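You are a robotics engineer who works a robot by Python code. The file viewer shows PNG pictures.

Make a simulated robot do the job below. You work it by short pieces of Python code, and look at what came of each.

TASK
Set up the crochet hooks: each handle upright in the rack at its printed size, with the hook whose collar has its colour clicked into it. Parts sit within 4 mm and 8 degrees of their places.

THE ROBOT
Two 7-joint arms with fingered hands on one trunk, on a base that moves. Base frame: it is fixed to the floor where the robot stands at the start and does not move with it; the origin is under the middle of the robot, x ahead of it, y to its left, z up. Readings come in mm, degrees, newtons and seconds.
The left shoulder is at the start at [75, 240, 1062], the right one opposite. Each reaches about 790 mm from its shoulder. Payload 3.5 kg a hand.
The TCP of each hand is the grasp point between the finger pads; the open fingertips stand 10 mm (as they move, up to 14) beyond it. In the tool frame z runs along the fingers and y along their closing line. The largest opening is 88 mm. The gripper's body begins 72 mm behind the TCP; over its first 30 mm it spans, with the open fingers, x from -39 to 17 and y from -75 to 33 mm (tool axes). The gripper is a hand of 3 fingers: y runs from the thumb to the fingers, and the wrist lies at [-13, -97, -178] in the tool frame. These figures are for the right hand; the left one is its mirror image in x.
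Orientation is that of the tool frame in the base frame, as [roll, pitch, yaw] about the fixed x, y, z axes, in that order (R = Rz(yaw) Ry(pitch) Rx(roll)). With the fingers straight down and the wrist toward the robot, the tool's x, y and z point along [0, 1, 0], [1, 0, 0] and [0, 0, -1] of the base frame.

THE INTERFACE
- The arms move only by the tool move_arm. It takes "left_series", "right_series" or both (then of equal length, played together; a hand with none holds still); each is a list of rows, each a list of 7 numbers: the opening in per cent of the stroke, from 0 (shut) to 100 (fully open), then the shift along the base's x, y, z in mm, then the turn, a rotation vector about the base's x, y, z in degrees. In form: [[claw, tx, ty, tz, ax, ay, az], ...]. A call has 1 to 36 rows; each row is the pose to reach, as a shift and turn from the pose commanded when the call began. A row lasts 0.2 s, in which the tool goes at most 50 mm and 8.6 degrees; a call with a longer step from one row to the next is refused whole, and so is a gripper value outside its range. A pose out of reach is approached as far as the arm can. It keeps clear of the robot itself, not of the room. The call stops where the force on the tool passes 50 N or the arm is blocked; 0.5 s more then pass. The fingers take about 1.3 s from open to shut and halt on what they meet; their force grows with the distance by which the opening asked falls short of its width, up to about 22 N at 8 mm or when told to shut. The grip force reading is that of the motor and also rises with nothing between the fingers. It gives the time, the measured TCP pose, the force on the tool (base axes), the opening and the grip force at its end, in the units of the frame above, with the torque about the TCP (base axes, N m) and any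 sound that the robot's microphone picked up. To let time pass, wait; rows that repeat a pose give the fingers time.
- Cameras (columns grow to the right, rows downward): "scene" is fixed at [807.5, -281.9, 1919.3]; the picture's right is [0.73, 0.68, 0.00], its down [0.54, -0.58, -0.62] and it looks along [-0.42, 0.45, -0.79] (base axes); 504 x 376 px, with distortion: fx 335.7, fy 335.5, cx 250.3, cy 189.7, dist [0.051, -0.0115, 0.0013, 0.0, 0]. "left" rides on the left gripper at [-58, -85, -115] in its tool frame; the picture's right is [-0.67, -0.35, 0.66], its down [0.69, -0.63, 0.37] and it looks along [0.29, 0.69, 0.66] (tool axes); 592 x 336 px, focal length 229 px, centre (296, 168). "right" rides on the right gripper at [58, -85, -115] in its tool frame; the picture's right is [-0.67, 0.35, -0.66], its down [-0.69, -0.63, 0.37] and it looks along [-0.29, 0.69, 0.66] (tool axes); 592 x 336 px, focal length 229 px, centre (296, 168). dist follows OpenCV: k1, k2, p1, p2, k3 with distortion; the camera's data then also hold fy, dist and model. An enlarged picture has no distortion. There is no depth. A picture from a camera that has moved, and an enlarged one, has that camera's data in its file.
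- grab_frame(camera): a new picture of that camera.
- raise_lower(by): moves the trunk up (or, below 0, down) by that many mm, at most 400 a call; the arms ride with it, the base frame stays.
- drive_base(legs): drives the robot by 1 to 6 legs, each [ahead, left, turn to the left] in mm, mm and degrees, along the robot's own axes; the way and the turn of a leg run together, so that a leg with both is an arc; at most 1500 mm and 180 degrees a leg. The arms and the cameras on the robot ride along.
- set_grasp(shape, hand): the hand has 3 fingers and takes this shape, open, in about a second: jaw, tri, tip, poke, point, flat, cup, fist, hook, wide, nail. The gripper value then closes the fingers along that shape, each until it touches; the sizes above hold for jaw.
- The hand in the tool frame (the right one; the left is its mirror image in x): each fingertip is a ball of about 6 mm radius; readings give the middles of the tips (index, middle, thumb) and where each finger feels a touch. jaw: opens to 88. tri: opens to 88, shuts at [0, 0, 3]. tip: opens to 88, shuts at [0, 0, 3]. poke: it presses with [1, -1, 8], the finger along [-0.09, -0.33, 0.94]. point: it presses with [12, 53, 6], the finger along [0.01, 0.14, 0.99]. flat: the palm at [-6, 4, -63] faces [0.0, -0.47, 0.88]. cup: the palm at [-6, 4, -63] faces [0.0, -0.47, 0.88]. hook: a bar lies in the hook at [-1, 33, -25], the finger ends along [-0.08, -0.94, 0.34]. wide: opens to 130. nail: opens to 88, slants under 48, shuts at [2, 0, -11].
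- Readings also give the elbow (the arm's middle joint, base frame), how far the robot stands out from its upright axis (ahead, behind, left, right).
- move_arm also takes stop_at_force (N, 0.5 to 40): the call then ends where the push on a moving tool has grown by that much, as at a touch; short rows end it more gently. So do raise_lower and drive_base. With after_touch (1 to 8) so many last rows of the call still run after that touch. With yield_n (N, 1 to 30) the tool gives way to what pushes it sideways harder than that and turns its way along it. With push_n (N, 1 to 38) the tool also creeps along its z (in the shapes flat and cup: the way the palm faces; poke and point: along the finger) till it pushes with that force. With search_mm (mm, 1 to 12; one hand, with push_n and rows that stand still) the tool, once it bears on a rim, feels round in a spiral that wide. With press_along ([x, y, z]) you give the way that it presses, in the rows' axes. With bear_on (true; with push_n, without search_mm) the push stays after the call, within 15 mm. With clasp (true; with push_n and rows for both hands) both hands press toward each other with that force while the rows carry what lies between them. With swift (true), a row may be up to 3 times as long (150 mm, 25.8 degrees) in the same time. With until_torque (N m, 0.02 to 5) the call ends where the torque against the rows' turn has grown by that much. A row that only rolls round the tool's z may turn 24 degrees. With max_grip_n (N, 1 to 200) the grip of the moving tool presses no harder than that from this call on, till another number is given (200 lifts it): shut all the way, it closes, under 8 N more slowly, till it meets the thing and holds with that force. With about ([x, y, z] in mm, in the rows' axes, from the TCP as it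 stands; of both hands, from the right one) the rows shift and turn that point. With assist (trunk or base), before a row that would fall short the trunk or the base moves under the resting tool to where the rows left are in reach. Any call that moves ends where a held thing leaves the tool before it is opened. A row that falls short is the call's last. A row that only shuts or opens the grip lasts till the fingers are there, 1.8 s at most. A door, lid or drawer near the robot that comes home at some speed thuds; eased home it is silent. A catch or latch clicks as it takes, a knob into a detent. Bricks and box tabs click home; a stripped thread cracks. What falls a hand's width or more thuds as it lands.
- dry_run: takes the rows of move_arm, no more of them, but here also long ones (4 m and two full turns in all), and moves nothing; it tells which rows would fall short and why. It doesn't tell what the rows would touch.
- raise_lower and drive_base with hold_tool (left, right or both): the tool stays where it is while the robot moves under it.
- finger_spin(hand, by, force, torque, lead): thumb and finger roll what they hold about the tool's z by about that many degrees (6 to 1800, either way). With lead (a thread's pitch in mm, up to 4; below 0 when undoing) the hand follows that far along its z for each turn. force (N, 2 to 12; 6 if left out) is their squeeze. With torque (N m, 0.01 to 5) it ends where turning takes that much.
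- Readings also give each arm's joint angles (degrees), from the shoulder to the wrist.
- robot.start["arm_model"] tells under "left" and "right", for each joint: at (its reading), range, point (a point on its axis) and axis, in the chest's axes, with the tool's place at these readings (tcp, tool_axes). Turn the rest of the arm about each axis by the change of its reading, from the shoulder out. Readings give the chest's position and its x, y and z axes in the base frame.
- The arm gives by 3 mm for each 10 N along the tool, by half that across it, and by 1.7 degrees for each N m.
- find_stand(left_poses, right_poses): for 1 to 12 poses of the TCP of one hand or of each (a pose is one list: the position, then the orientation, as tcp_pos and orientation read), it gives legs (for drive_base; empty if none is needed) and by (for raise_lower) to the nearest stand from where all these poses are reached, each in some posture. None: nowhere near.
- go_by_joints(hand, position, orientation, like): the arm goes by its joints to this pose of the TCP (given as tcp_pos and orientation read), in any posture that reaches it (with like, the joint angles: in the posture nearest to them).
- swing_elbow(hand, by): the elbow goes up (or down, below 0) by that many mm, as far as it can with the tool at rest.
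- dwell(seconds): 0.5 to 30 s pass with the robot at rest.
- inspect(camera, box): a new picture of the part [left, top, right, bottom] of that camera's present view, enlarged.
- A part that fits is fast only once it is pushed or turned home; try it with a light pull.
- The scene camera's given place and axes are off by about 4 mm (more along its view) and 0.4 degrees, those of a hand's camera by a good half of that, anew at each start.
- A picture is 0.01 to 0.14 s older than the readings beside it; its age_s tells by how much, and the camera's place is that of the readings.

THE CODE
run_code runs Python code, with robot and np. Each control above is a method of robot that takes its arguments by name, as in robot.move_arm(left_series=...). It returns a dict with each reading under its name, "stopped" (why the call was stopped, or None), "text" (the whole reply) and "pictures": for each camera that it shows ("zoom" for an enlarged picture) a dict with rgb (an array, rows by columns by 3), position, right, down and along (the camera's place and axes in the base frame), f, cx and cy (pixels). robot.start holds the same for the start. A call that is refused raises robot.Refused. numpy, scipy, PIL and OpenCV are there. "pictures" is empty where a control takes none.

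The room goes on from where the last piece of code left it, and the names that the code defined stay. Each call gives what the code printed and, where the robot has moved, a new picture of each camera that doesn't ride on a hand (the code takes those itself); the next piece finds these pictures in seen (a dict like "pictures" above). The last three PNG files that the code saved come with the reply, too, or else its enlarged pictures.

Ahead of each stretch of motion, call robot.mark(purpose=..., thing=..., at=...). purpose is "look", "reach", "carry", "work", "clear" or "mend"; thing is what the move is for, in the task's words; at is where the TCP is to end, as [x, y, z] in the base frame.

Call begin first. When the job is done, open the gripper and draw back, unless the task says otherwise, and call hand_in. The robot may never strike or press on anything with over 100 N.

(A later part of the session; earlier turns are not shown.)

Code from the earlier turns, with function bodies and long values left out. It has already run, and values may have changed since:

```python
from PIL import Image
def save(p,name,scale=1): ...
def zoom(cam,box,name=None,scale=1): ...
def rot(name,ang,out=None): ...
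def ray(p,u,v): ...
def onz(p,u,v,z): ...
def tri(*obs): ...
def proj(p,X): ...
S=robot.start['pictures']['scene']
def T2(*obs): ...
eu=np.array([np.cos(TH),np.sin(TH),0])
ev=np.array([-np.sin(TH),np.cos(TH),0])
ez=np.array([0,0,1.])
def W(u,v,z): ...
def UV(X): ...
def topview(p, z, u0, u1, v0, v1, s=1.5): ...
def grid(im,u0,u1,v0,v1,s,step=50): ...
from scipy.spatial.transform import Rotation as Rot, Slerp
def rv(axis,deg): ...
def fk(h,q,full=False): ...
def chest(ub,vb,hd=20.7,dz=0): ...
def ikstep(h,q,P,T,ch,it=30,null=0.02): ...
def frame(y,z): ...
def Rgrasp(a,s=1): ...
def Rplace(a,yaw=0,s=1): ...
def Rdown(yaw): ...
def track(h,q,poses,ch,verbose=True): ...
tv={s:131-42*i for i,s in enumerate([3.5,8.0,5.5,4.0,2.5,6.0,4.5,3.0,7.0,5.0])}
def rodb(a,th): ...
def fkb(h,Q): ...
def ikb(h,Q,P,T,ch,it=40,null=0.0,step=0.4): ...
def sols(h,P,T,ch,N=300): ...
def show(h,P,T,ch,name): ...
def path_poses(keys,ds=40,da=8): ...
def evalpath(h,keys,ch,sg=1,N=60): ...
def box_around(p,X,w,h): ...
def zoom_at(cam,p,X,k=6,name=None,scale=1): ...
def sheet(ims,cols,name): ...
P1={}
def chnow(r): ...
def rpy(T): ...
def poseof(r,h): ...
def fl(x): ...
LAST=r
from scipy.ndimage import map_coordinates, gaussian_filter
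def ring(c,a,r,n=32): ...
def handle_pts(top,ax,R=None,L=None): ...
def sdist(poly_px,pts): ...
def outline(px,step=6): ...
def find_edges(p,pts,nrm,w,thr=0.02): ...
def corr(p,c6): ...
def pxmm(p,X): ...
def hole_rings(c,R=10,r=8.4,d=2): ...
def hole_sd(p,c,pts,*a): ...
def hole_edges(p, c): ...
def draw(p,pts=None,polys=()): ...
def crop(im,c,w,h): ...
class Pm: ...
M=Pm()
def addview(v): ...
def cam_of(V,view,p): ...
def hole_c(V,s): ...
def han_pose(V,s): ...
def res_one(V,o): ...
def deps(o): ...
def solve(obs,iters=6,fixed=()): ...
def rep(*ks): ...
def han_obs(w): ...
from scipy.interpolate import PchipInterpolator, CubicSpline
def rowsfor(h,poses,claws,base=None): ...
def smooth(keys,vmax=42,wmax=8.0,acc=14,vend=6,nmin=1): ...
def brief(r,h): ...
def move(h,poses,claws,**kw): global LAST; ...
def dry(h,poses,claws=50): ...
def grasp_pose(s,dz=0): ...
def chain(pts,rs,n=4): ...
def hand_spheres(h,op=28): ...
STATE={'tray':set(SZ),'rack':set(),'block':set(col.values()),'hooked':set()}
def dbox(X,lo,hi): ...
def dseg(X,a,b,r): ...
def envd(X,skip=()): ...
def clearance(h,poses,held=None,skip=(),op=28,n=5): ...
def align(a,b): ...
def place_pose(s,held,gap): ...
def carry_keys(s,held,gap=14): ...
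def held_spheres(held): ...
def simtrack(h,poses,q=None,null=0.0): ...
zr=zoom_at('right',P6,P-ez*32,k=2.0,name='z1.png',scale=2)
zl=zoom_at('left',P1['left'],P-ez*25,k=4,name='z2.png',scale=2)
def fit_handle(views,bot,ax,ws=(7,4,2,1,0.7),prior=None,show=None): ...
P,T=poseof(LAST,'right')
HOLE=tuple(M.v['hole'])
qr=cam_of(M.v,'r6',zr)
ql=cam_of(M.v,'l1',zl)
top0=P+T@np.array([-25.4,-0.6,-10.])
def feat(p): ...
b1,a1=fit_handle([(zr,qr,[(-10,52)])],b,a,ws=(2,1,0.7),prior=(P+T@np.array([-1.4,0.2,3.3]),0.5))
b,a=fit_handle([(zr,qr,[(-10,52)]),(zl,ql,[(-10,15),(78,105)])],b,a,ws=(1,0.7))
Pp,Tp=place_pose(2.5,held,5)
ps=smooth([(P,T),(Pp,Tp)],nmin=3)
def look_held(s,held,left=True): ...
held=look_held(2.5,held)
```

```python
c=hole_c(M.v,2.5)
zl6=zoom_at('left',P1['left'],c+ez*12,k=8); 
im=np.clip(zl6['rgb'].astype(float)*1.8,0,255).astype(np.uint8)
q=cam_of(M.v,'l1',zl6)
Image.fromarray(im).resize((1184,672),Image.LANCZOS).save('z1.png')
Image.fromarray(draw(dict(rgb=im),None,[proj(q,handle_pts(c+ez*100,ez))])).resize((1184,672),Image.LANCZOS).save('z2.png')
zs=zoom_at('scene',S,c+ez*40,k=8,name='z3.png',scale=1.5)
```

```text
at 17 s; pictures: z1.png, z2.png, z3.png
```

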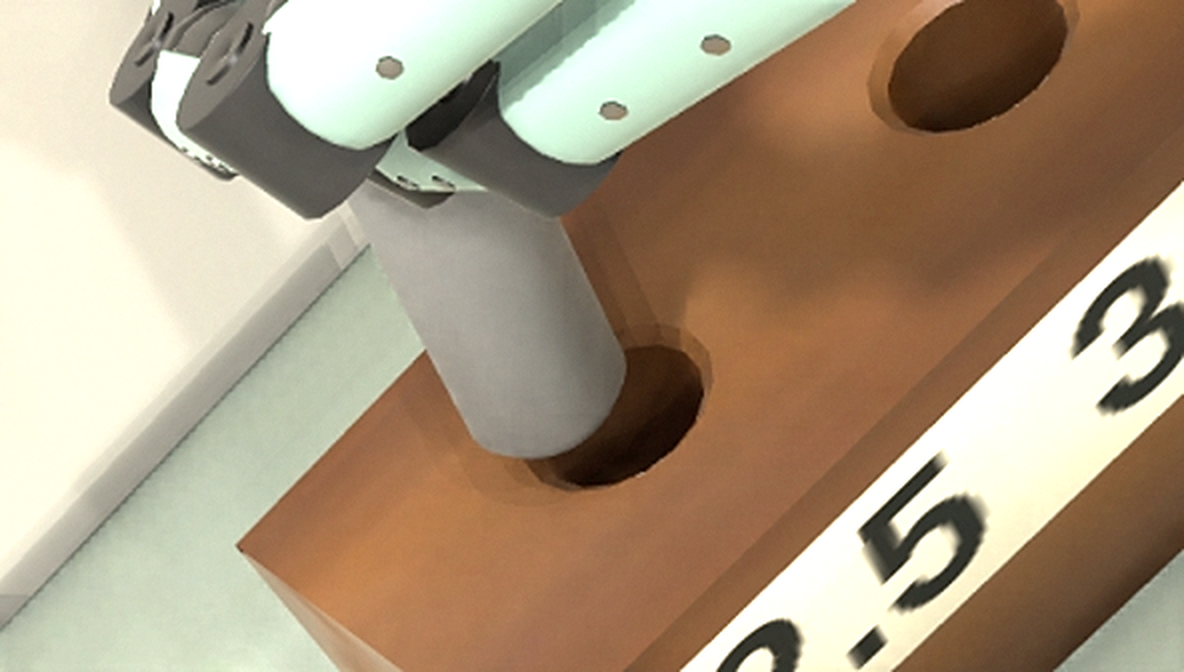

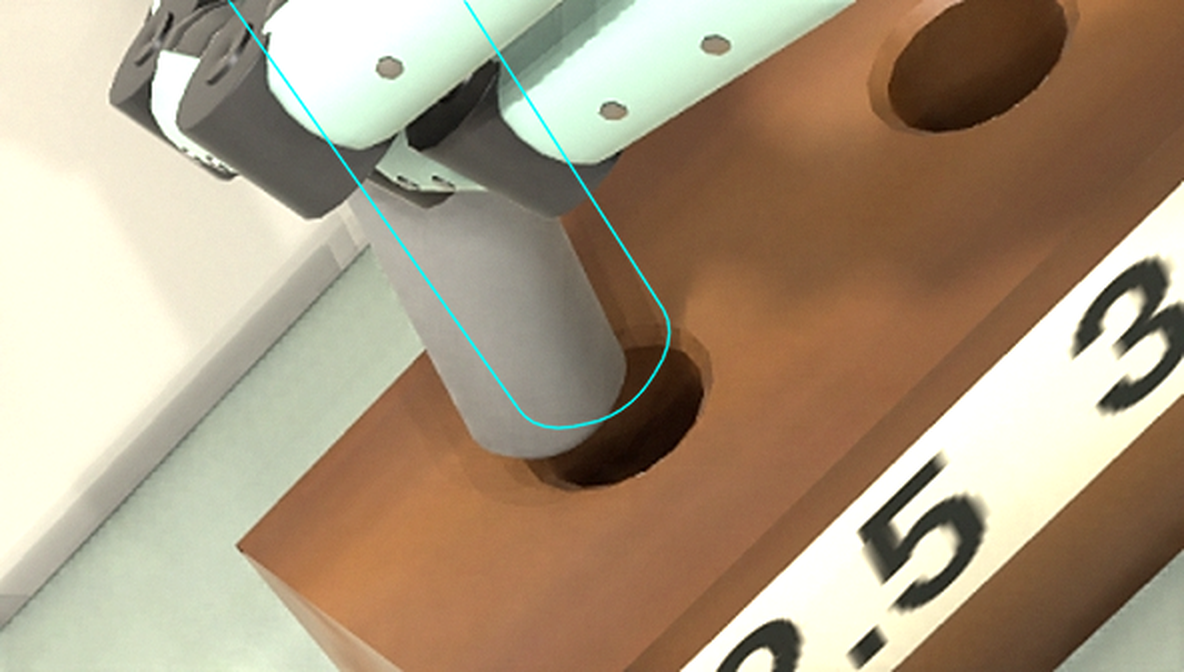

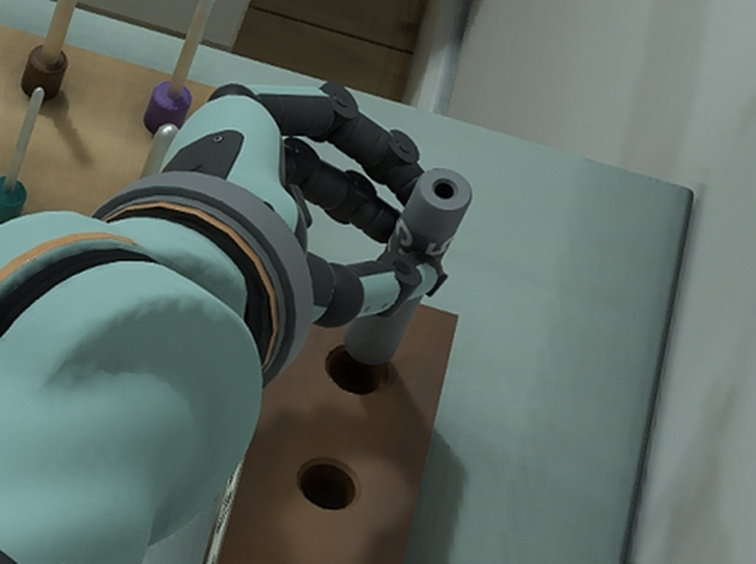

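```python
print(LAST['right_fingertips'],LAST['right_touch'])
def fit_multi(views,b,a,prior=None,show=None):
    best=None
    for db in (np.zeros(3),ev*4,-ev*4,eu*4,-eu*4):
        top=b+a*80;b0=b+db;a0=(top-b0)/np.linalg.norm(top-b0)
        import io,contextlib
        with contextlib.redirect_stdout(io.StringIO()): b1,a1=fit_handle(views,b0,a0,ws=(3,1.5,0.8),prior=prior)
        sc=0
        for p,q,rn in views:
            kk=pxmm(q,b1+a1*45);pts,nr=outline(proj(q,handle_pts(b1+a1*95,a1)),kk*1.5)
            e=find_edges(p,pts,nr,max(2.5,kk*0.8),0.012);sc+=(abs(sdist(proj(q,handle_pts(b1+a1*95,a1)),e))/kk<0.35).sum()
        if best is None or sc>best[0]: best=(sc,b1,a1)
    return fit_handle(views,best[1],best[2],ws=(0.8,),prior=prior,show=show)
def look_held(s,held,left=True,scene=True):
    P,T=poseof(LAST,'right')
    p=robot.grab_frame(camera='right')['pictures']['right']
    a=T@held[1];b=P+T@held[0]-a*95
    zr=zoom_at('right',p,b+a*30,k=2.2);views=[(zr,corr(zr,M.v['cr']),[(-10,52)])]
    if left:
        zl=zoom_at('left',P1['left'],b+a*42,k=4);views.append((zl,cam_of(M.v,'l1',zl),[(-10,22),(78,105)]))
    if scene:
        zs=zoom_at('scene',S,b+a*42,k=9);views.append((zs,cam_of(M.v,'s',zs),[(-10,25),(78,105)]))
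    g=(P+T@np.array([-1.4,0.2,3.3]),1.5)
    b,a=fit_multi(views,b,a,prior=g,show=s)
    print('  bottom-hole',UV(b-hole_c(M.v,s)),'lean',UV(a)[:2]*57.3,'in tool',T.T@(b+a*66-P),T.T@a*100)
    b1,a1=fit_handle(views[:1],b,a,ws=(1,),prior=(g[0],0.5));print('  right only',UV(b1-hole_c(M.v,s)),'lean',UV(a1)[:2]*57.3)
    global VIEWS_LAST;VIEWS_LAST=views
    return (T.T@(b+a*95-P),T.T@a)
held=look_held(2.5,held)
```

```text
[[5.0, 10.5, 1.0], [-9.6, 10.5, 2.5], [0.9, -10.8, 2.2]] [[5.3, 6.7, 4.4], [-9.1, 8.2, 1.7], [0.3, -6.7, 2.7]]
  fit: n [7, 72, 50] med 0.1
  bottom-hole [1.  5.3 4.7] lean [ 0.  -5.4] in tool [-1.8 -0.4  5.8] [-84.8  -7.8 -52.5]
  fit: n [7] med 0.17
  right only [0.4 2.7 5.7] lean [-1.5 -3.7]
at 17 s; pictures: fit.png
```

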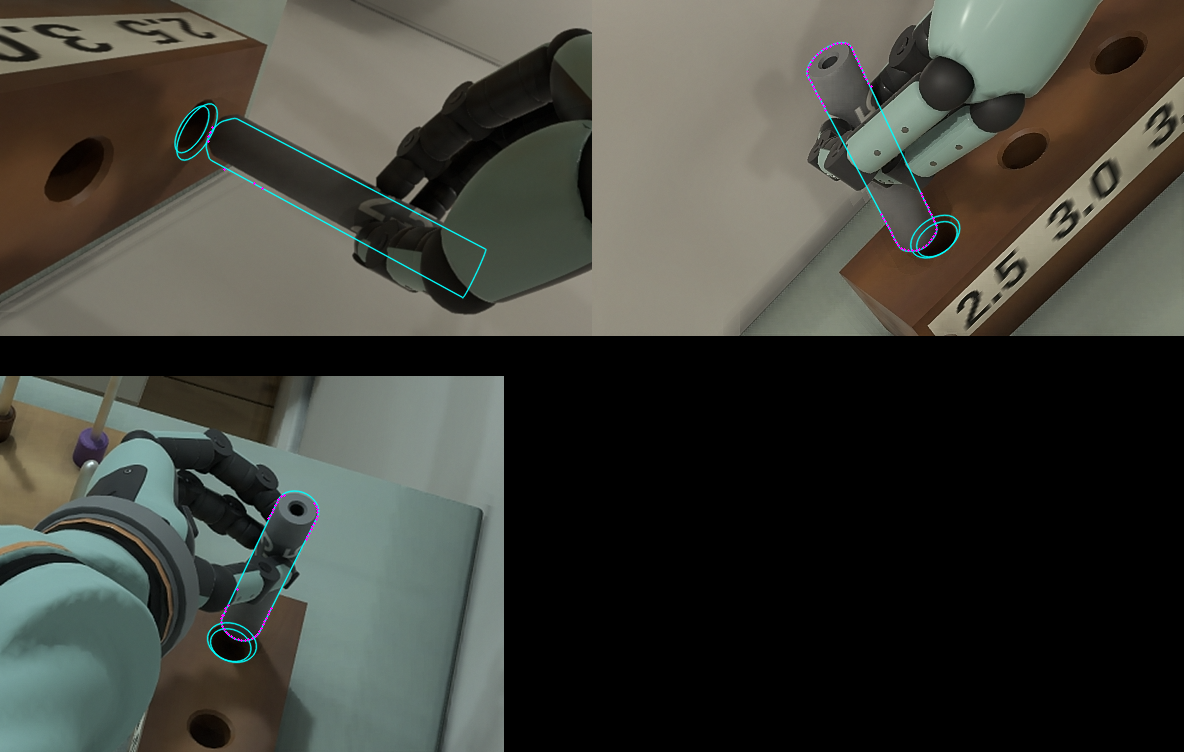

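```python
c=hole_c(M.v,2.5);P,T=poseof(LAST,'right')
for i in range(3):
    r=robot.grab_frame(camera='right');p=r['pictures']['right'];print(r.get('t'),p['position'],p['along'].round(4)*1000,p['age_s'],[k for k in r if k not in('pictures','text')][:4])
print(P+T@[58,-85,-115],VIEWS_LAST[0][0]['position'])
z1=zoom_at('right',p,c+ez*10,k=4)
q=corr(z1,M.v['cr'])
a=T@held[1];b=P+T@held[0]-a*95
im=np.clip(z1['rgb']*1.7,0,255).astype(np.uint8)
Image.fromarray(draw(dict(rgb=im),None,[proj(q,handle_pts(b+a*95,a))]+[proj(q,x) for s in (2.5,3.0) for x in hole_rings(hole_c(M.v,s),*HOLE)])).resize((1184,672),Image.LANCZOS).save('z1.png')
```

```text
None [609.7 365.  946.4] [-82.1 994.3 -69.4] 0.049 ['stopped', 'taken']
None [609.7 365.  946.4] [-82.1 994.3 -69.4] 0.049 ['stopped', 'taken']
None [609.7 365.  946.4] [-82.1 994.3 -69.4] 0.049 ['stopped', 'taken']
[610.1 365.6 947.1] [609.7 365.  946.4]
at 17 s; pictures: z1.png
```

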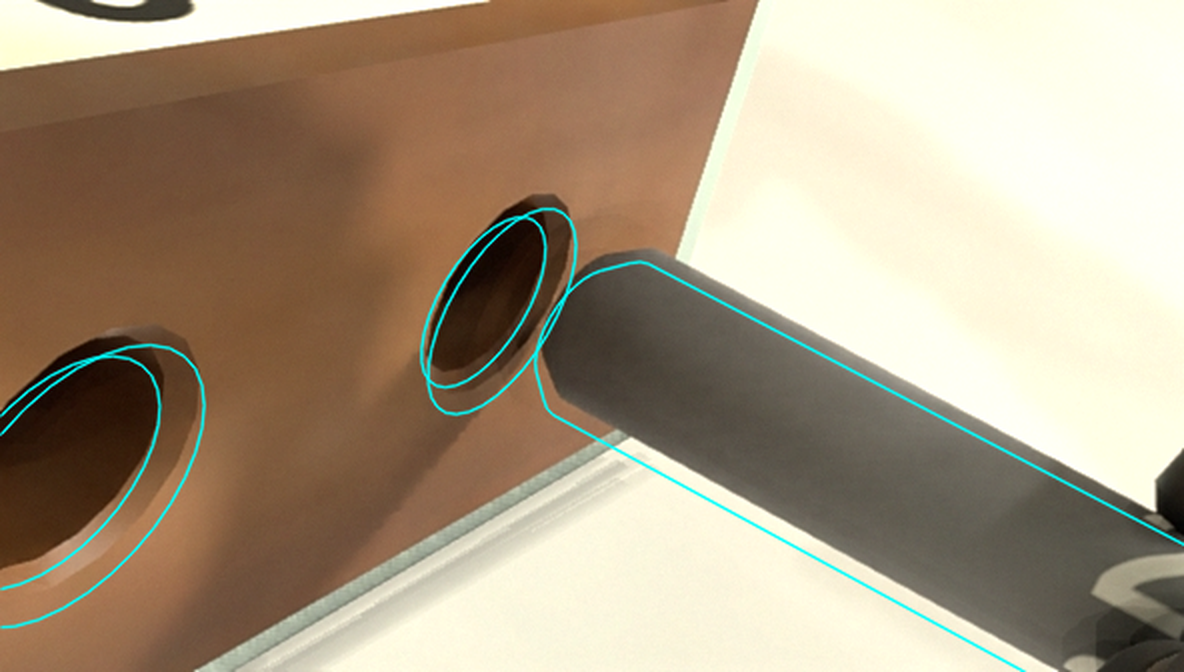

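```python
def insert_rows(s,held,depth=38):
    Pp,Tp=place_pose(s,held,2.5)
    ps=smooth([poseof(LAST,'right'),(Pp,Tp)],nmin=2,vmax=10)
    for g in list(np.arange(-1,-depth,-4.5))+[-depth]: ps.append(place_pose(s,held,g))
    return ps
ps=insert_rows(2.5,held)
print(dry('right',ps,0))
r=move('right',ps,0,stop_at_force=5)
def depth_now(s,held):
    P,T=poseof(LAST,'right');return UV(P+T@(held[0]-held[1]*95)-hole_c(M.v,s))
print(depth_now(2.5,held),r['right_fingertips'])
zl=zoom_at('left',P1['left'],c+ez*25,k=4,name='z1.png',scale=1.5)
```

```text
every row is in reach
right fingertips at the last pose, as now bent (base frame): [[617.0, 524.0, 894.0], [621.0, 532.0, 905.0], [634.0, 513.0, 899.0]]
 t 19.8 stop None uvz [769.  267.  900.6] F [0.2 0.2 2.3] w 11.8 g 16.1 q [  97.   16.  -75.   77. -126.   30.  124.] elb [ 610. -162. 1038.]
   > right_touch: [[4.0, 6.5, 3.6], [-9.6, 8.0, 2.5], [-0.8, -7.5, 3.0]]
   > right joints allow a turn about the tool's z of: [30.0, -60.0]
[  0.9   2.4 -37.4] [[5.0, 10.5, 1.0], [-9.6, 10.5, 2.5], [0.8, -11.4, 1.9]]
at 20 s; pictures: scene, z1.png
```

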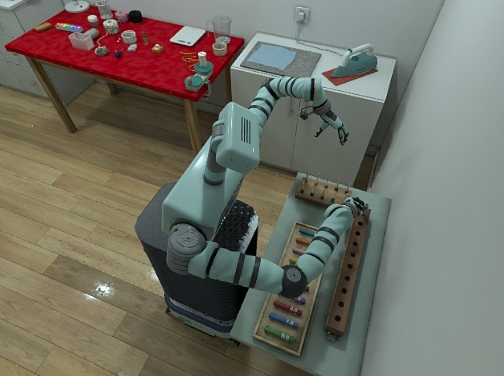

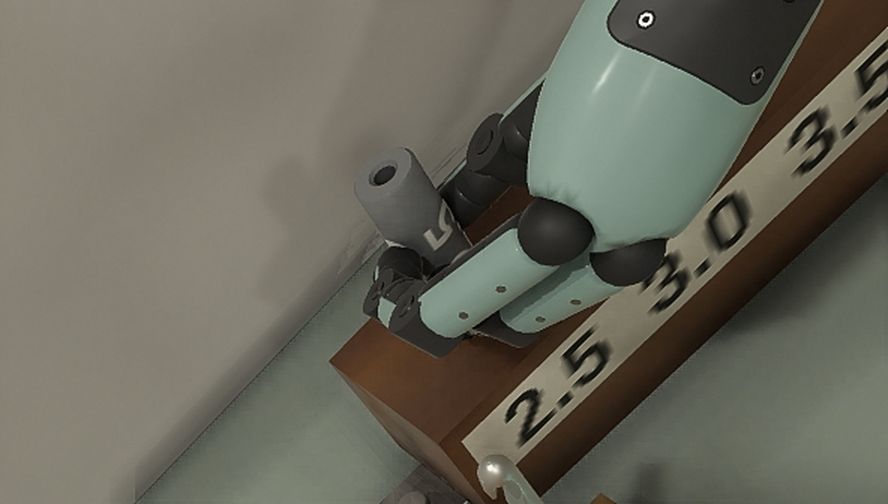

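```python
P,T=poseof(LAST,'right')
r=move('right',[(P-ez*d,T) for d in (1.5,3,4.5,6)],0,stop_at_force=3)
print(depth_now(2.5,held))
```

```text
t 20.9 stop stopped in row 3 (right hand): the force on the tool changed by as much as was asked; the commanded pose now lies on the row's line, as far along as the tool got uvz [767.8 265.9 899.6] F [-1.2  0.5  1. ] w 11.4 g 21.7 q [  97.   16.  -75.   77. -126.   30.  123.] elb [ 611. -163. 1036.]
   > right_touch: [[2.2, 6.9, 3.4], [-8.0, 7.9, 2.6], [-2.4, -7.1, 1.5]]
   > right joints allow a turn about the tool's z of: [30.0, -60.0]
   > stopped in row 3 (right hand): the force on the tool changed by as much as was asked; the commanded pose now lies on the row's line, as far along as the tool got
[ -0.4   1.3 -38.4]
at 21 s; pictures: scene
```

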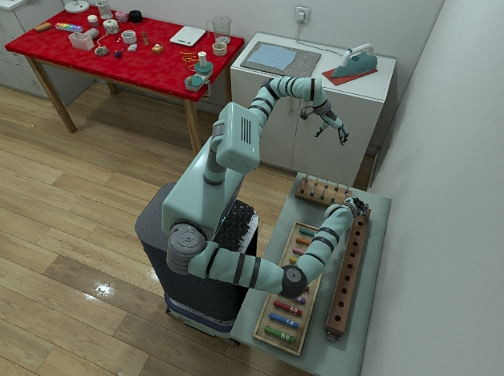

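```python
def release_handle(s):
    P,T=poseof(LAST,'right');d=-T[:,2].copy();d[2]=0;d/=np.linalg.norm(d)
    Pe=P+d*30+ez*14
    robot.mark(purpose='clear',thing=f'handle {s}',at=fl(Pe))
    ps=[(P,T)]+smooth([(P,T),(Pe,T)],vend=14)
    r=move('right',ps,33);STATE['rack'].add(s);return r
release_handle(2.5)
A=13;GZ=839.0
def reach_keys(s):
    P,T=poseof(LAST,'right');Pg,Tg=grasp_pose(s);sl=Slerp([0,1],Rot.from_matrix([T,Tg]))
    P1_=P+(Pg-P)*0.3;P1_[2]=935;P1_-=eu*10
    P2_=P+(Pg-P)*0.85;P2_[2]=905
    return [(P,T),(P1_,sl(0.3).as_matrix()),(P2_,sl(0.88).as_matrix()),(Pg+ez*24,Tg),(Pg,Tg)]
ps=smooth(reach_keys(3.0),vend=4);print(len(ps),clearance('right',ps[:-2],skip=('tray3.0',)));print(dry('right',ps,32))
print(np.array([UV(p[0]) for p in ps[-6:]]))
zl=zoom_at('left',P1['left'],c+ez*25,k=4,name='z1.png',scale=1.5)
```

```text
t 22.8 stop None uvz [742.3 250.3 914.2] F [-0.1 -0.1  1. ] w 30.5 g 0.1 q [  96.   19.  -73.   87. -136.   36.  130.] elb [ 612. -186. 1036.]
   > right joints allow a turn about the tool's z of: [20.0, -70.0]
14 [('middle', 'tray4.5', 25, 11), ('middle', 'rack2.5', 25, 0), ('index', 'tray4.5', 28, 11), ('thumb', 'tray7.0', 28, 11), ('index', 'rack2.5', 33, 0)]
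every row is in reach
right fingertips at the last pose, as now bent (base frame): [[645.0, 91.0, 838.0], [657.0, 96.0, 834.0], [664.0, 54.0, 834.0]]
[[ 666.   -55.6  915.7]
 [ 658.4  -94.5  906.8]
 [ 649.6 -131.8  893.6]
 [ 642.6 -160.2  872.4]
 [ 641.8 -163.3  849.5]
 [ 641.8 -163.3  839. ]]
at 23 s; pictures: scene, z1.png
```

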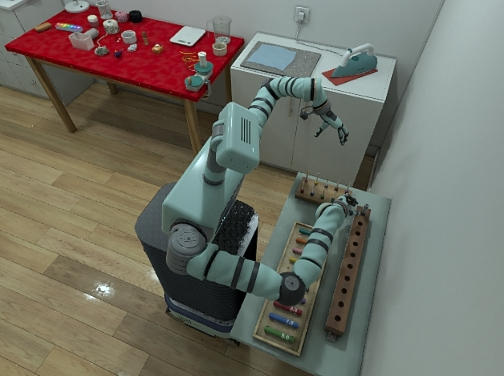

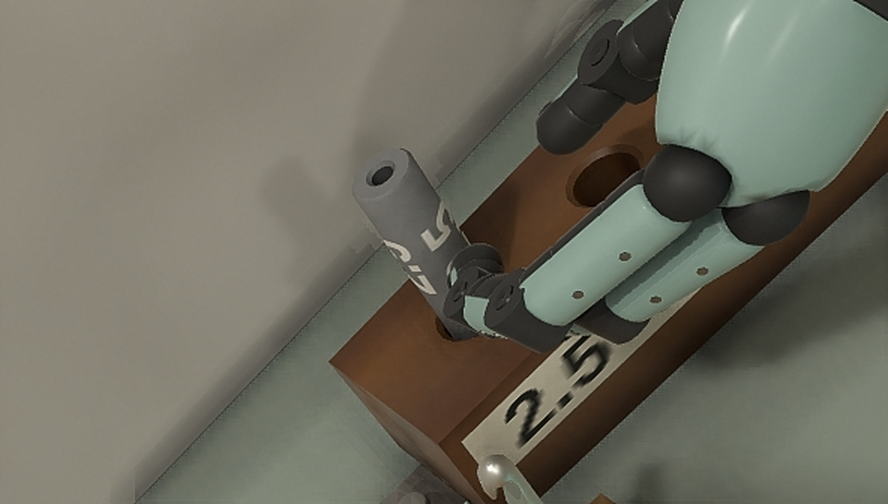

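```python
zs=zoom_at('scene',S,c+ez*25,k=9)
bb,aa=fit_handle([(zl,cam_of(M.v,'l1',zl),[(60,105)]),(zs,cam_of(M.v,'s',zs),[(42,105)])],c-ez*35,ez.copy(),ws=(3,1.5,0.8),prior=(c,0.5));print('standing top',UV(bb+aa*95),UV(bb-c))
def smooth(keys,vmax=42,wmax=8.0,acc=14,vend=6,nmin=1,dec=None):
    dec=dec or acc
    Ps=np.array([k[0] for k in keys]);T0=keys[0][1]
    Rs=np.array([np.degrees(Rot.from_matrix(k[1]@T0.T).as_rotvec()) for k in keys])
    d=np.maximum(np.linalg.norm(np.diff(Ps,axis=0),axis=1),np.linalg.norm(np.diff(Rs,axis=0),axis=1)*vmax/wmax)+1e-6
    s=np.r_[0,np.cumsum(d)];f=PchipInterpolator(s,np.c_[Ps,Rs]);ss=np.linspace(0,s[-1],600);X=f(ss)
    RR=Rot.from_rotvec(np.radians(X[:,3:]));da=np.degrees((RR[1:]*RR[:-1].inv()).magnitude())
    dl=np.maximum(np.linalg.norm(np.diff(X[:,:3],axis=0),axis=1),da*vmax/wmax)+1e-9;L=np.r_[0,np.cumsum(dl)]
    mid=(L[1:]+L[:-1])/2;v=np.minimum(vmax,np.minimum(np.sqrt(8**2+2*acc*mid),np.sqrt(vend**2+2*dec*(L[-1]-mid))))
    t=np.r_[0,np.cumsum(dl/v)];n=max(int(np.ceil(t[-1])),nmin)
    Y=f(np.interp(np.arange(1,n+1)/n*t[-1],t,ss))
    return [(y[:3],Rot.from_rotvec(np.radians(y[3:])).as_matrix()@T0) for y in Y]
def reach_keys(s):
    P,T=poseof(LAST,'right');Pg,Tg=grasp_pose(s);sl=Slerp([0,1],Rot.from_matrix([T,Tg]))
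    P1_=P+(Pg-P)*0.3;P1_[2]=935;P1_-=eu*10
    P2_=P+(Pg-P)*0.85;P2_[2]=910
    return [(P,T),(P1_,sl(0.3).as_matrix()),(P2_,sl(0.88).as_matrix()),(Pg+ez*32,Tg),(Pg,Tg)]
def reach_handle(s):
    ps=smooth(reach_keys(s),vend=3,dec=6)
    cl=clearance('right',ps[:-3],skip=(f'tray{s}',),n=3);d=dry('right',ps,32);print(len(ps),cl,d.split('\n')[0])
    assert cl[0][2]>=8 and d.startswith('every row is in reach')
    robot.mark(purpose='reach',thing=f'handle {s}',at=fl(ps[-1][0]))
    r=move('right',ps,32);print('  err',UV(poseof(r,'right')[0]-ps[-1][0]));return r
r=reach_handle(3.0)
p=robot.grab_frame(camera='right')['pictures']['right']
z=zoom_at('right',p,W(630,tv[3.0],836),k=2.5)
q=corr(z,M.v['cr'])
Image.fromarray(draw(z,None,[proj(q,handle_pts(*han_pose(M.v,3.0)))])).resize((1184,672),Image.LANCZOS).save('z1.png')
```

```text
fit: n [48, 61] med 0.08
standing top [773.7 267.9 928.1] [  0.1  -0.  -37.4]
16 [('middle', 'rack2.5', 25, 0), ('middle', 'tray4.5', 27, 12), ('thumb', 'tray7.0', 27, 12)] every row is in reach
 t 26.3 stop None uvz [ 640.4 -164.   839.7] F [ 1.6 -0.1  6.9] w 28.2 g 0.1 q [ 70.  76. -62. 108. -73.  73. 106.] elb [ 482. -462. 1052.]
   > right_touch: [-, -, [-4.6, -22.4, 9.4]]
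   > right joints allow a turn about the tool's z of: [40.0, -310.0]
  err [-1.5 -0.7  0.7]
at 26 s; pictures: scene, z1.png
```

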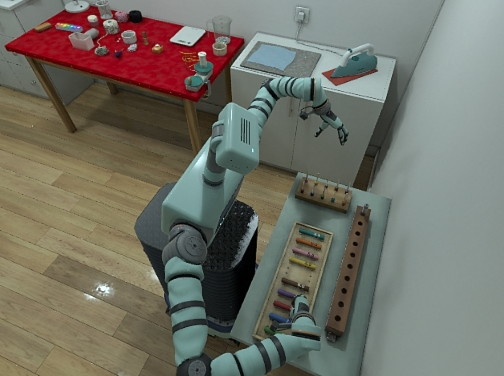

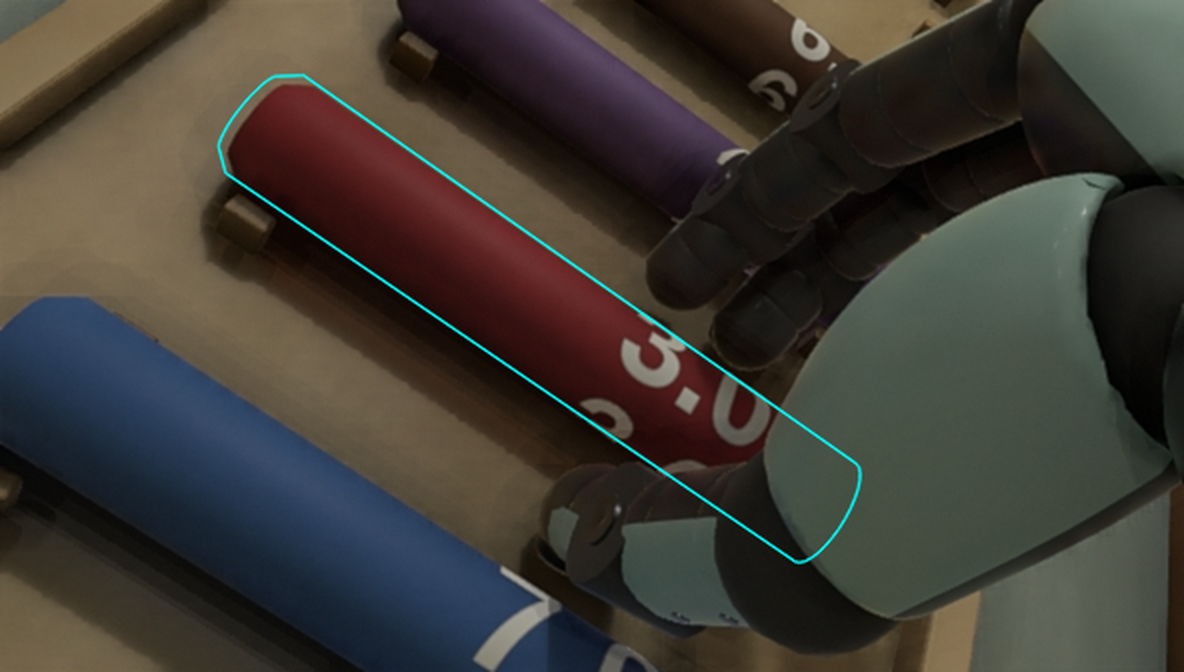

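```python
GZ=838.8
def grasp_pose(s,dz=0):
    t,ax=han_pose(M.v,s);T=rv(ez,0.55)@rv(eu,1)@Rgrasp(A)
    c=t-ax*28+eu*0.8-ev*0.2;c[2]=GZ+dz
    return c,T
Pg,Tg=grasp_pose(3.0);Pg=Pg-eu*1+ez*0.4
r=move('right',[(Pg,Tg)]*3,[32,0,0],max_grip_n=12)
print(r['right_fingertips'])
def nominal_held(s,extra=0):
    P,T=poseof(LAST,'right');t,ax=han_pose(M.v,s);top,ax=T.T@(t-P),T.T@ax
    g=top-ax*29;ax=rv([0,1,0],-extra)@ax;return (g+ax*29,ax)
held=nominal_held(3.0);print(held, nominal_held(3.0,5))
p=robot.grab_frame(camera='right')['pictures']['right']
z=zoom_at('right',p,W(630,tv[3.0],836),k=2.5,name='z1.png',scale=1.5)
def carry_handle(s,held,gap=12):
    ps=smooth(carry_keys(s,held,gap),dec=9)
    STATE['tray'].discard(s)
    cl=clearance('right',ps[2:],held_spheres(held),n=3);Pp=place_pose(s,held,-37);cl2=clearance('right',[Pp],n=3,op=30)
    d=dry('right',ps+[Pp],0);print(len(ps),cl,cl2,d.split('\n')[0])
    assert cl[0][2]>=6 and cl2[0][2]>=4 and d.startswith('every row is in reach'),d
    robot.mark(purpose='carry',thing=f'handle {s}',at=fl(Pp[0]))
    r=move('right',ps,0);print('  tips',r['right_fingertips']);return r
assert 10<r['right_grip_width']<18
r=carry_handle(3.0,held)
held=look_held(3.0,held)
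```

```text
t 27.4 stop None uvz [ 642.1 -162.7  839.9] F [0.5 1.6 7. ] w 12.0 g 0.0 q [ 72.  76. -64. 109. -77.  74. 110.] elb [ 486. -459. 1052.]
   > left_mean force: [0.43, 0.05, -0.3]
   > right_mean force: [-0.62, 2.17, 6.69]
   > right_touch: [[5.3, 5.8, 3.8], [-12.8, 12.2, 8.5], [1.4, -9.1, 2.8]]
   > right joints allow a turn about the tool's z of: [40.0, -310.0]
[[4.1, 10.5, 4.0], [-8.9, 13.9, 3.4], [-0.3, -14.7, 3.1]]
(array([-28.2,  -0.6,  -2.1]), array([-1. , -0. , -0.2])) (array([-27.5,  -0.6,  -4.6]), array([-1. , -0. , -0.3]))
16 [('held', 'rack', 14, 13), ('index', 'rack2.5', 21, 13), ('middle', 'rack2.5', 27, 13)] [('cam', 'rimfar', 11, 0), ('middle', 'rack2.5', 14, 0), ('index', 'rack2.5', 16, 0)] every row is in reach
 t 31.1 stop None uvz [768.4 219.6 945.7] F [ 0.2 -1.1  0.1] w 0.0 g 12.0 q [  81.   23.  -62.   93. -154.   26.  128.] elb [ 596. -227.  970.]
   > right joints allow a turn about the tool's z of: [60.0, -90.0]
  tips [[7.7, -1.5, 1.9], [-9.0, 1.1, 3.7], [-0.4, 0.9, 1.5]]
  fit: n [42, 13, 13] med 0.06
  bottom-hole [-3.9 -3.7  8.2] lean [1.  2.1] in tool [ 0.4 -0.4  2.6] [-98.1   2.5 -19. ]
  fit: n [41] med 0.03
  right only [-4.1 -4.1  8.2] lean [1.5 3.3]
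at 31 s; pictures: scene, z1.png, fit.png
```

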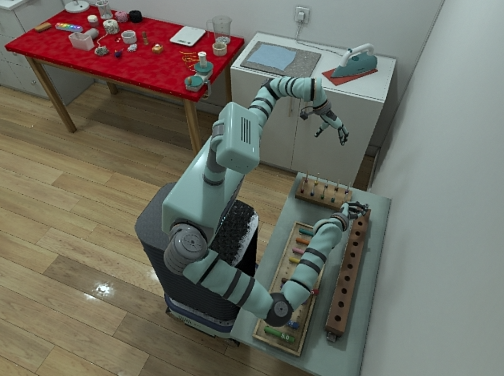

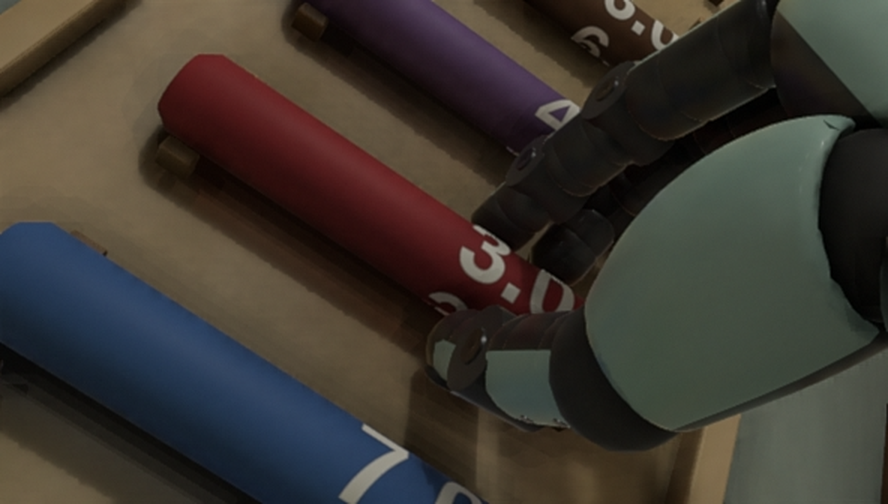

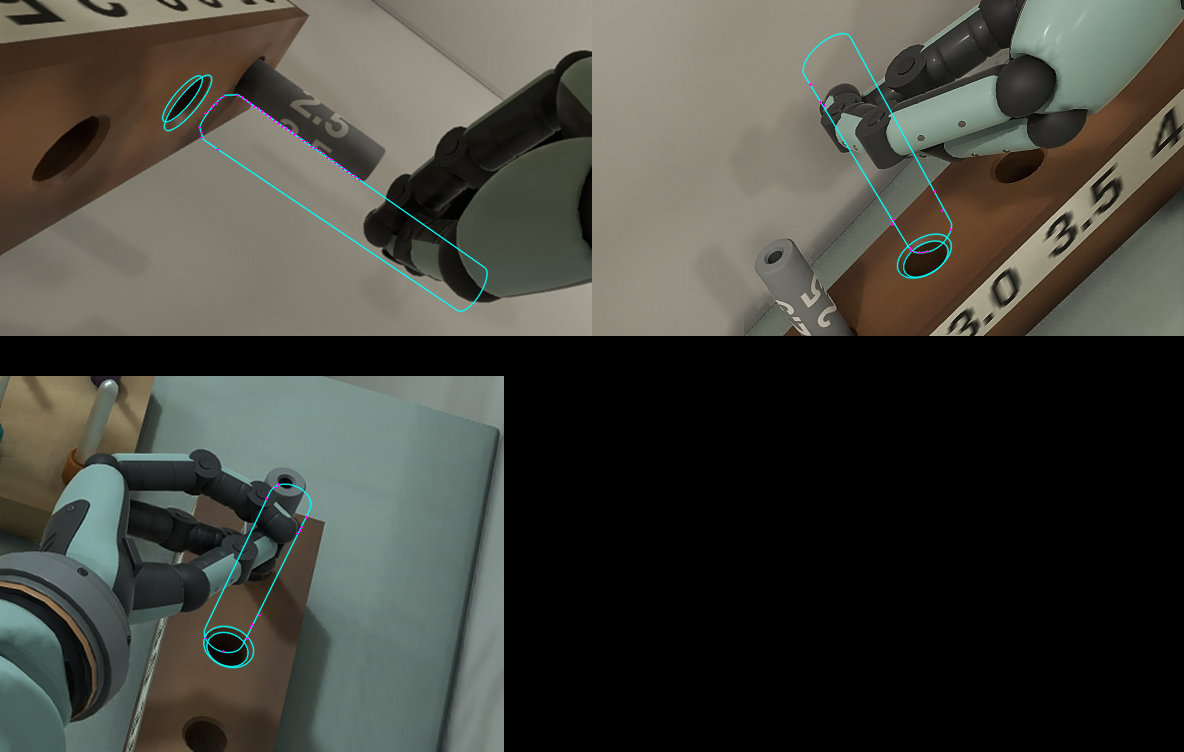

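```python
STATE['tray'].add(3.0)
print(LAST['text'])
zs=zoom('scene',[255,270,345,350],'z1.png',2)
```

```text
t: 31.1
left_tcp_pos: [395.0, 581.9, 1065.8]
left_orientation: [-179.9, 0.2, 110.2]
left_force: [0.1, -0.8, -0.5]
left_wrist_torque: [0.01, 0.0, -0.03]
left_grip_width: 88.0
left_grasp_force: 0.0
left_shape: jaw
left_fingertips: [[-5.1, 48.3, 2.5], [8.5, 50.4, 3.0], [0.1, -49.9, 1.5]]
left_joint angles: [-20.4, 90.4, 74.6, 129.2, 132.0, -109.3, 71.9]
left_elbow: [62.2, 628.9, 1094.8]
right_tcp_pos: [641.2, 477.0, 945.7]
right_orientation: [179.3, 77.1, -129.9]
right_force: [0.6, -0.9, 0.1]
right_wrist_torque: [-0.04, 0.0, -0.01]
right_grip_width: 0.0
right_grasp_force: 12.0
right_shape: jaw
right_fingertips: [[7.7, -1.5, 1.9], [-9.0, 1.1, 3.7], [-0.4, 0.9, 1.5]]
right_joint angles: [81.1, 23.1, -62.1, 93.4, -153.7, 26.5, 128.2]
right_elbow: [638.2, -1.9, 970.5]
right joints allow a turn about the tool's z of: [60.0, -90.0]
trunk travel left (down, up): [-150.0, 304.0]
robot x, y, heading: [190.2, 94.0, 20.4]
stands out: [571.0, 248.0, 611.0, 317.0]
chest position: [230.5, 115.4, 1068.5]
chest axes: [[0.9093, 0.337, -0.2439], [-0.3479, 0.9375, -0.0017], [0.2281, 0.0864, 0.9698]]
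at 31 s; pictures: z1.png
```

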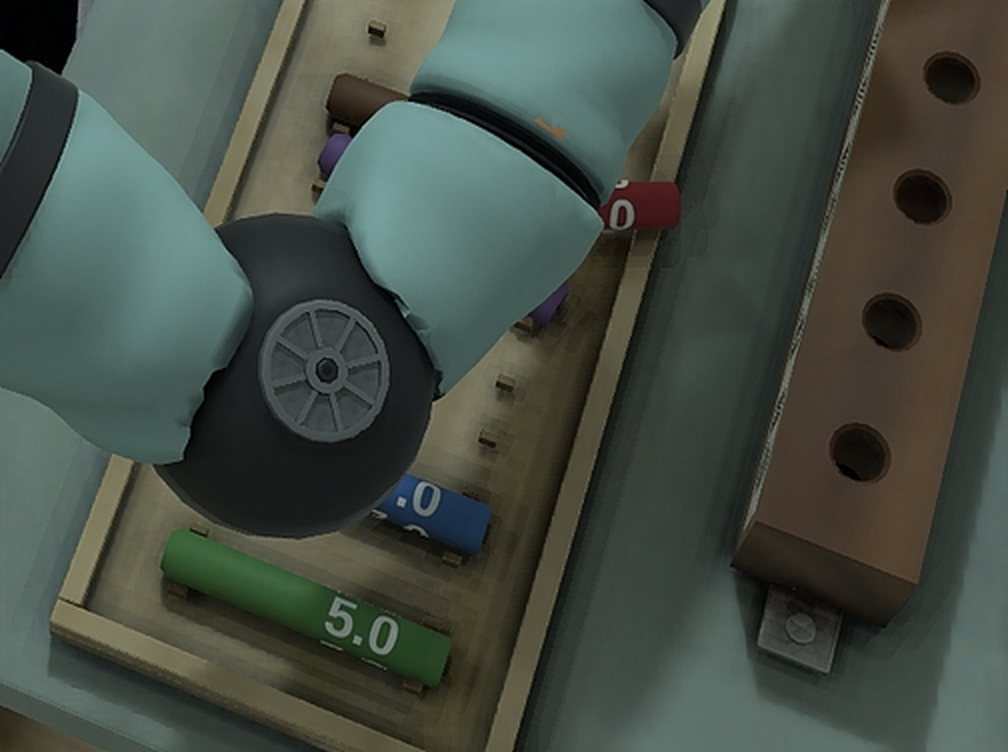

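```python
print(UV(onz(cam_of(M.v,'s',zs),680/2,205/2,848)))
P,T=poseof(LAST,'right')
Ph=W(672,-92,925);Th=rv(ez,15)@Rgrasp(13)
sl=Slerp([0,1],Rot.from_matrix([T,Th]))
ps=smooth([(P,T),(P+(Ph-P)*0.4-eu*10+ez*12,sl(0.4).as_matrix()),(Ph,Th)],dec=9)
print(clearance('right',ps),dry('right',ps,36))
robot.mark(purpose='mend',thing='handle 3.0',at=fl(W(675,-88,850)))
r=move('right',ps,[36]*len(ps),max_grip_n=200)
p=robot.grab_frame(camera='right')['pictures']['right'];P7=p;save(p,'right.png',2)
z7=zoom_at('right',p,W(660,-95,845),k=2,name='z2.png',scale=2)
zs7=zoom('scene',[265,265,345,335],'z1.png',2)
```

```text
[700.6 -78.9 848. ]
[('index', 'rack2.5', 30, 0), ('middle', 'rack2.5', 33, 0), ('cam', 'rack', 48, 0), ('thumb', 'rack2.5', 61, 0), ('cam', 'tray8.0', 61, 0)] every row is in reach
right fingertips at the last pose, as now bent (base frame): [[656.0, 148.0, 926.0], [669.0, 159.0, 921.0], [662.0, 154.0, 925.0]]
 t 34.6 stop None uvz [673.5 -92.3 927.4] F [ 0.3 -0.3 -0.3] w 30.4 g 0.1 q [ 90.  61. -65.  96. -80.  93. 104.] elb [ 558. -388. 1083.]
   > right joints allow a turn about the tool's z of: [50.0, -300.0]
at 35 s; pictures: scene, right.png, z2.png, z1.png
```

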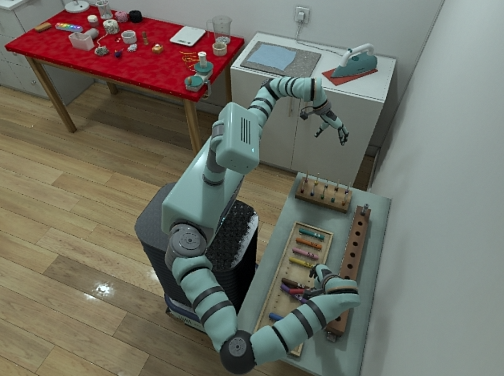

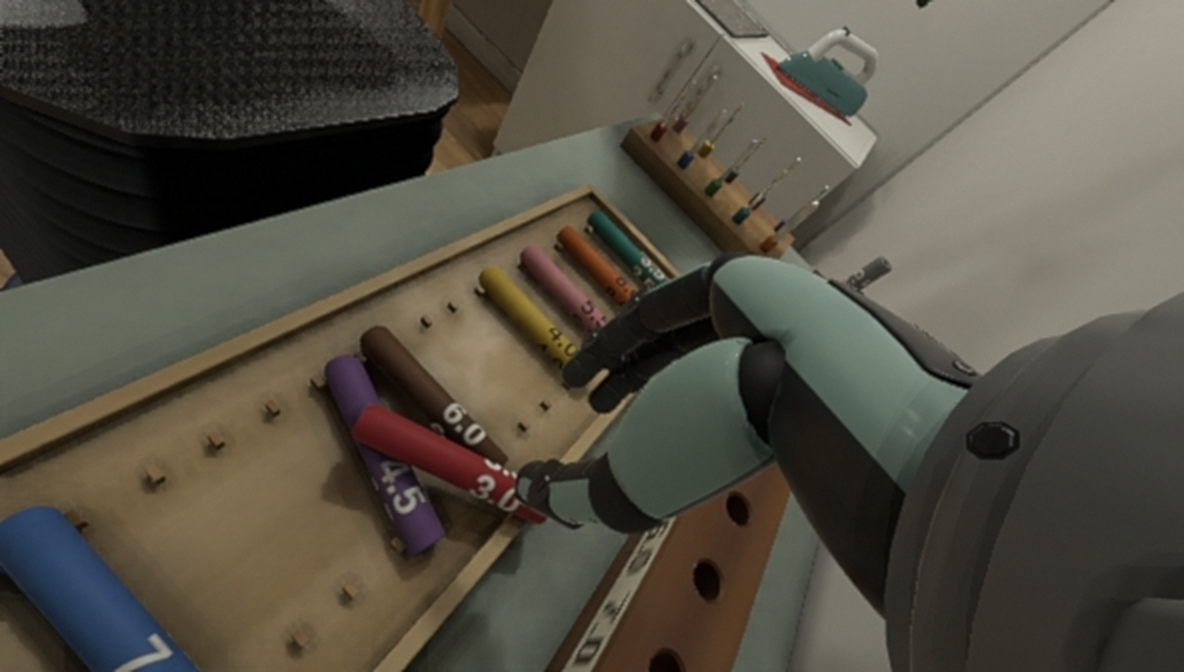

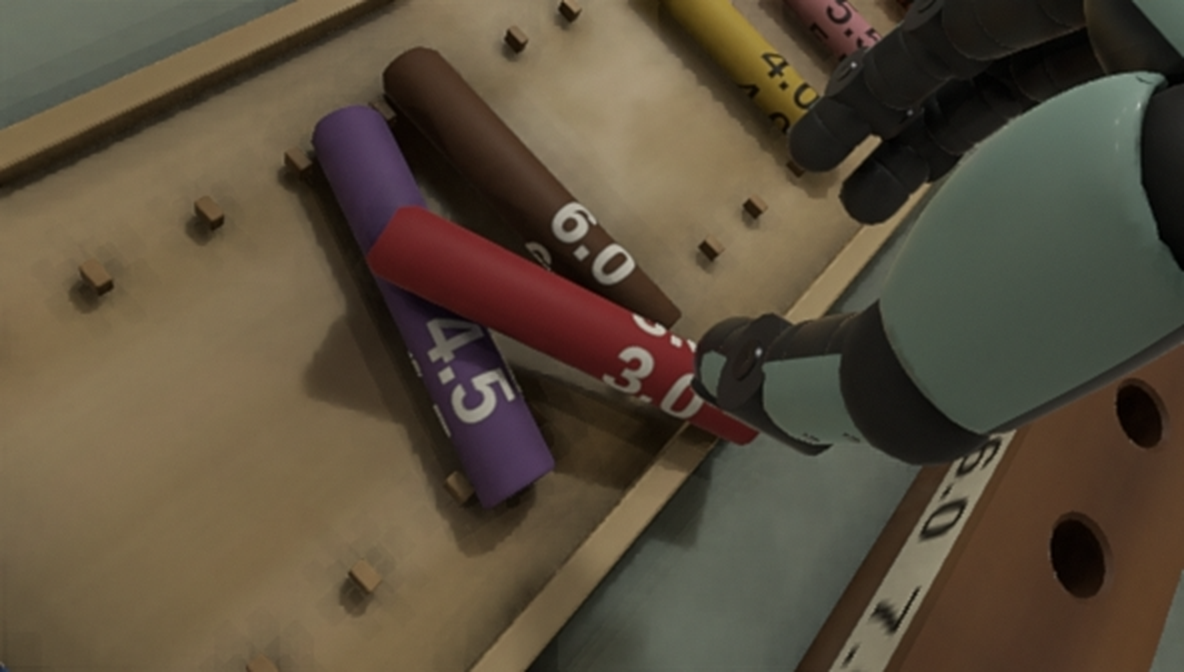

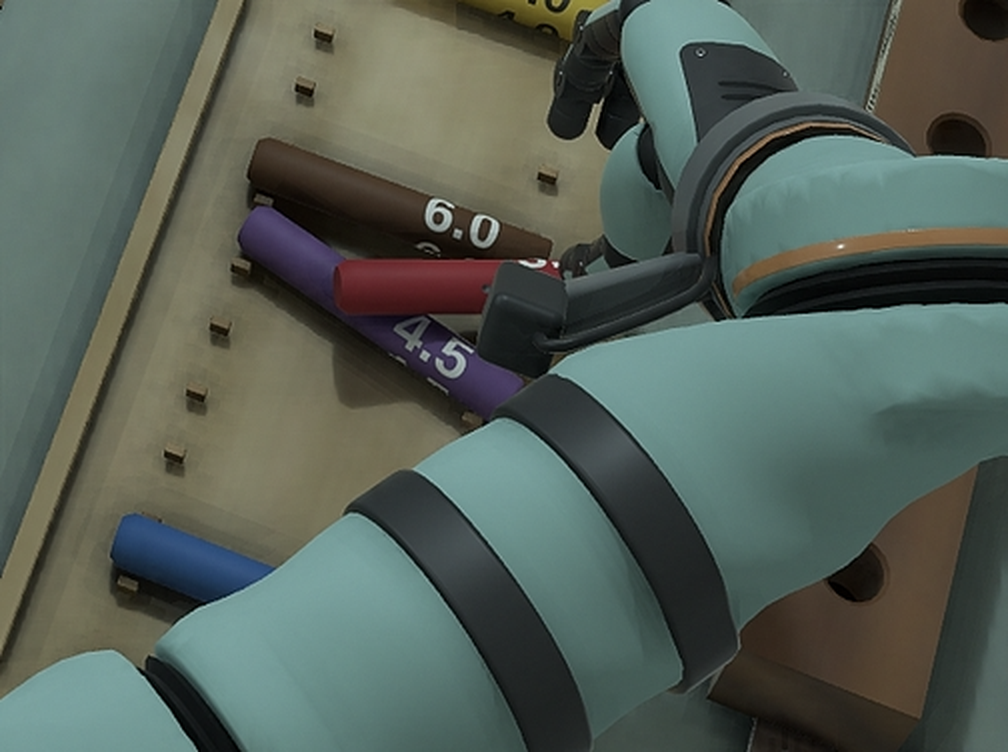

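```python
q7=corr(z7,M.v['cr']);qs=cam_of(M.v,'s',zs7);qs0=cam_of(M.v,'s',zs)
b,e=tri((q7,395/2,243/2),(qs,342/2,287/2));t,e2=tri((q7,755/2,410/2),(qs0,680/2,205/2));print(UV(b),e,UV(t),e2,np.linalg.norm(t-b))
a=(t-b)/np.linalg.norm(t-b)
bR,aR=fit_handle([(z7,q7,[(-10,66)]),(zs7,qs,[(-10,38)]),(zs,qs0,[(78,105)])],b,a,ws=(3,2,1,0.7),show=8.0);print('red',UV(bR),UV(bR+aR*95),UV(aR))
Image.open('fit.png').save('z1.png')
b,e=tri((q7,350/2,130/2),(qs,250/2,226/2));t=onz(q7,518/2,478/2,836);a=(t-b)/np.linalg.norm(t-b)
bP,aP=fit_handle([(z7,q7,[(-10,25),(60,105)]),(zs7,qs,[(-10,25),(52,80)])],b,a,ws=(3,2,1,0.7),show=8.0);print('purple',UV(bP),UV(bP+aP*95),UV(aP))
Image.open('fit.png').save('z2.png')
t,a=han_pose(M.v,6.0)
bB,aB=fit_handle([(z7,q7,[(-10,70)]),(zs7,qs,[(-10,70)])],t-a*95,a,ws=(3,2,1,0.7),show=8.0);print('brown',UV(bB),UV(bB+aB*95),UV(aB),M.v['h6.0'])
```

```text
[ 614.  -110.9  839.2] [0.3, 0.3] [701.2 -70.3 829.6] [0.4, 0.4] 96.67188582036914
  fit: n [99, 49, 24] med 0.1
red [ 613.1 -115.3  850.2] [698.4 -75.2 838.4] [ 0.9  0.4 -0.1]
  fit: n [100, 61] med 0.15
purple [ 580.6 -100.1  834.6] [ 672.8 -122.5  830.1] [ 1.  -0.2 -0. ]
  fit: n [80, 68] med 0.11
brown [574.6 -78.4 832.1] [669.3 -80.3 839. ] [ 1.  -0.   0.1] [669.  -78.6   0.8]
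at 35 s; pictures: z1.png, z2.png, fit.png
```

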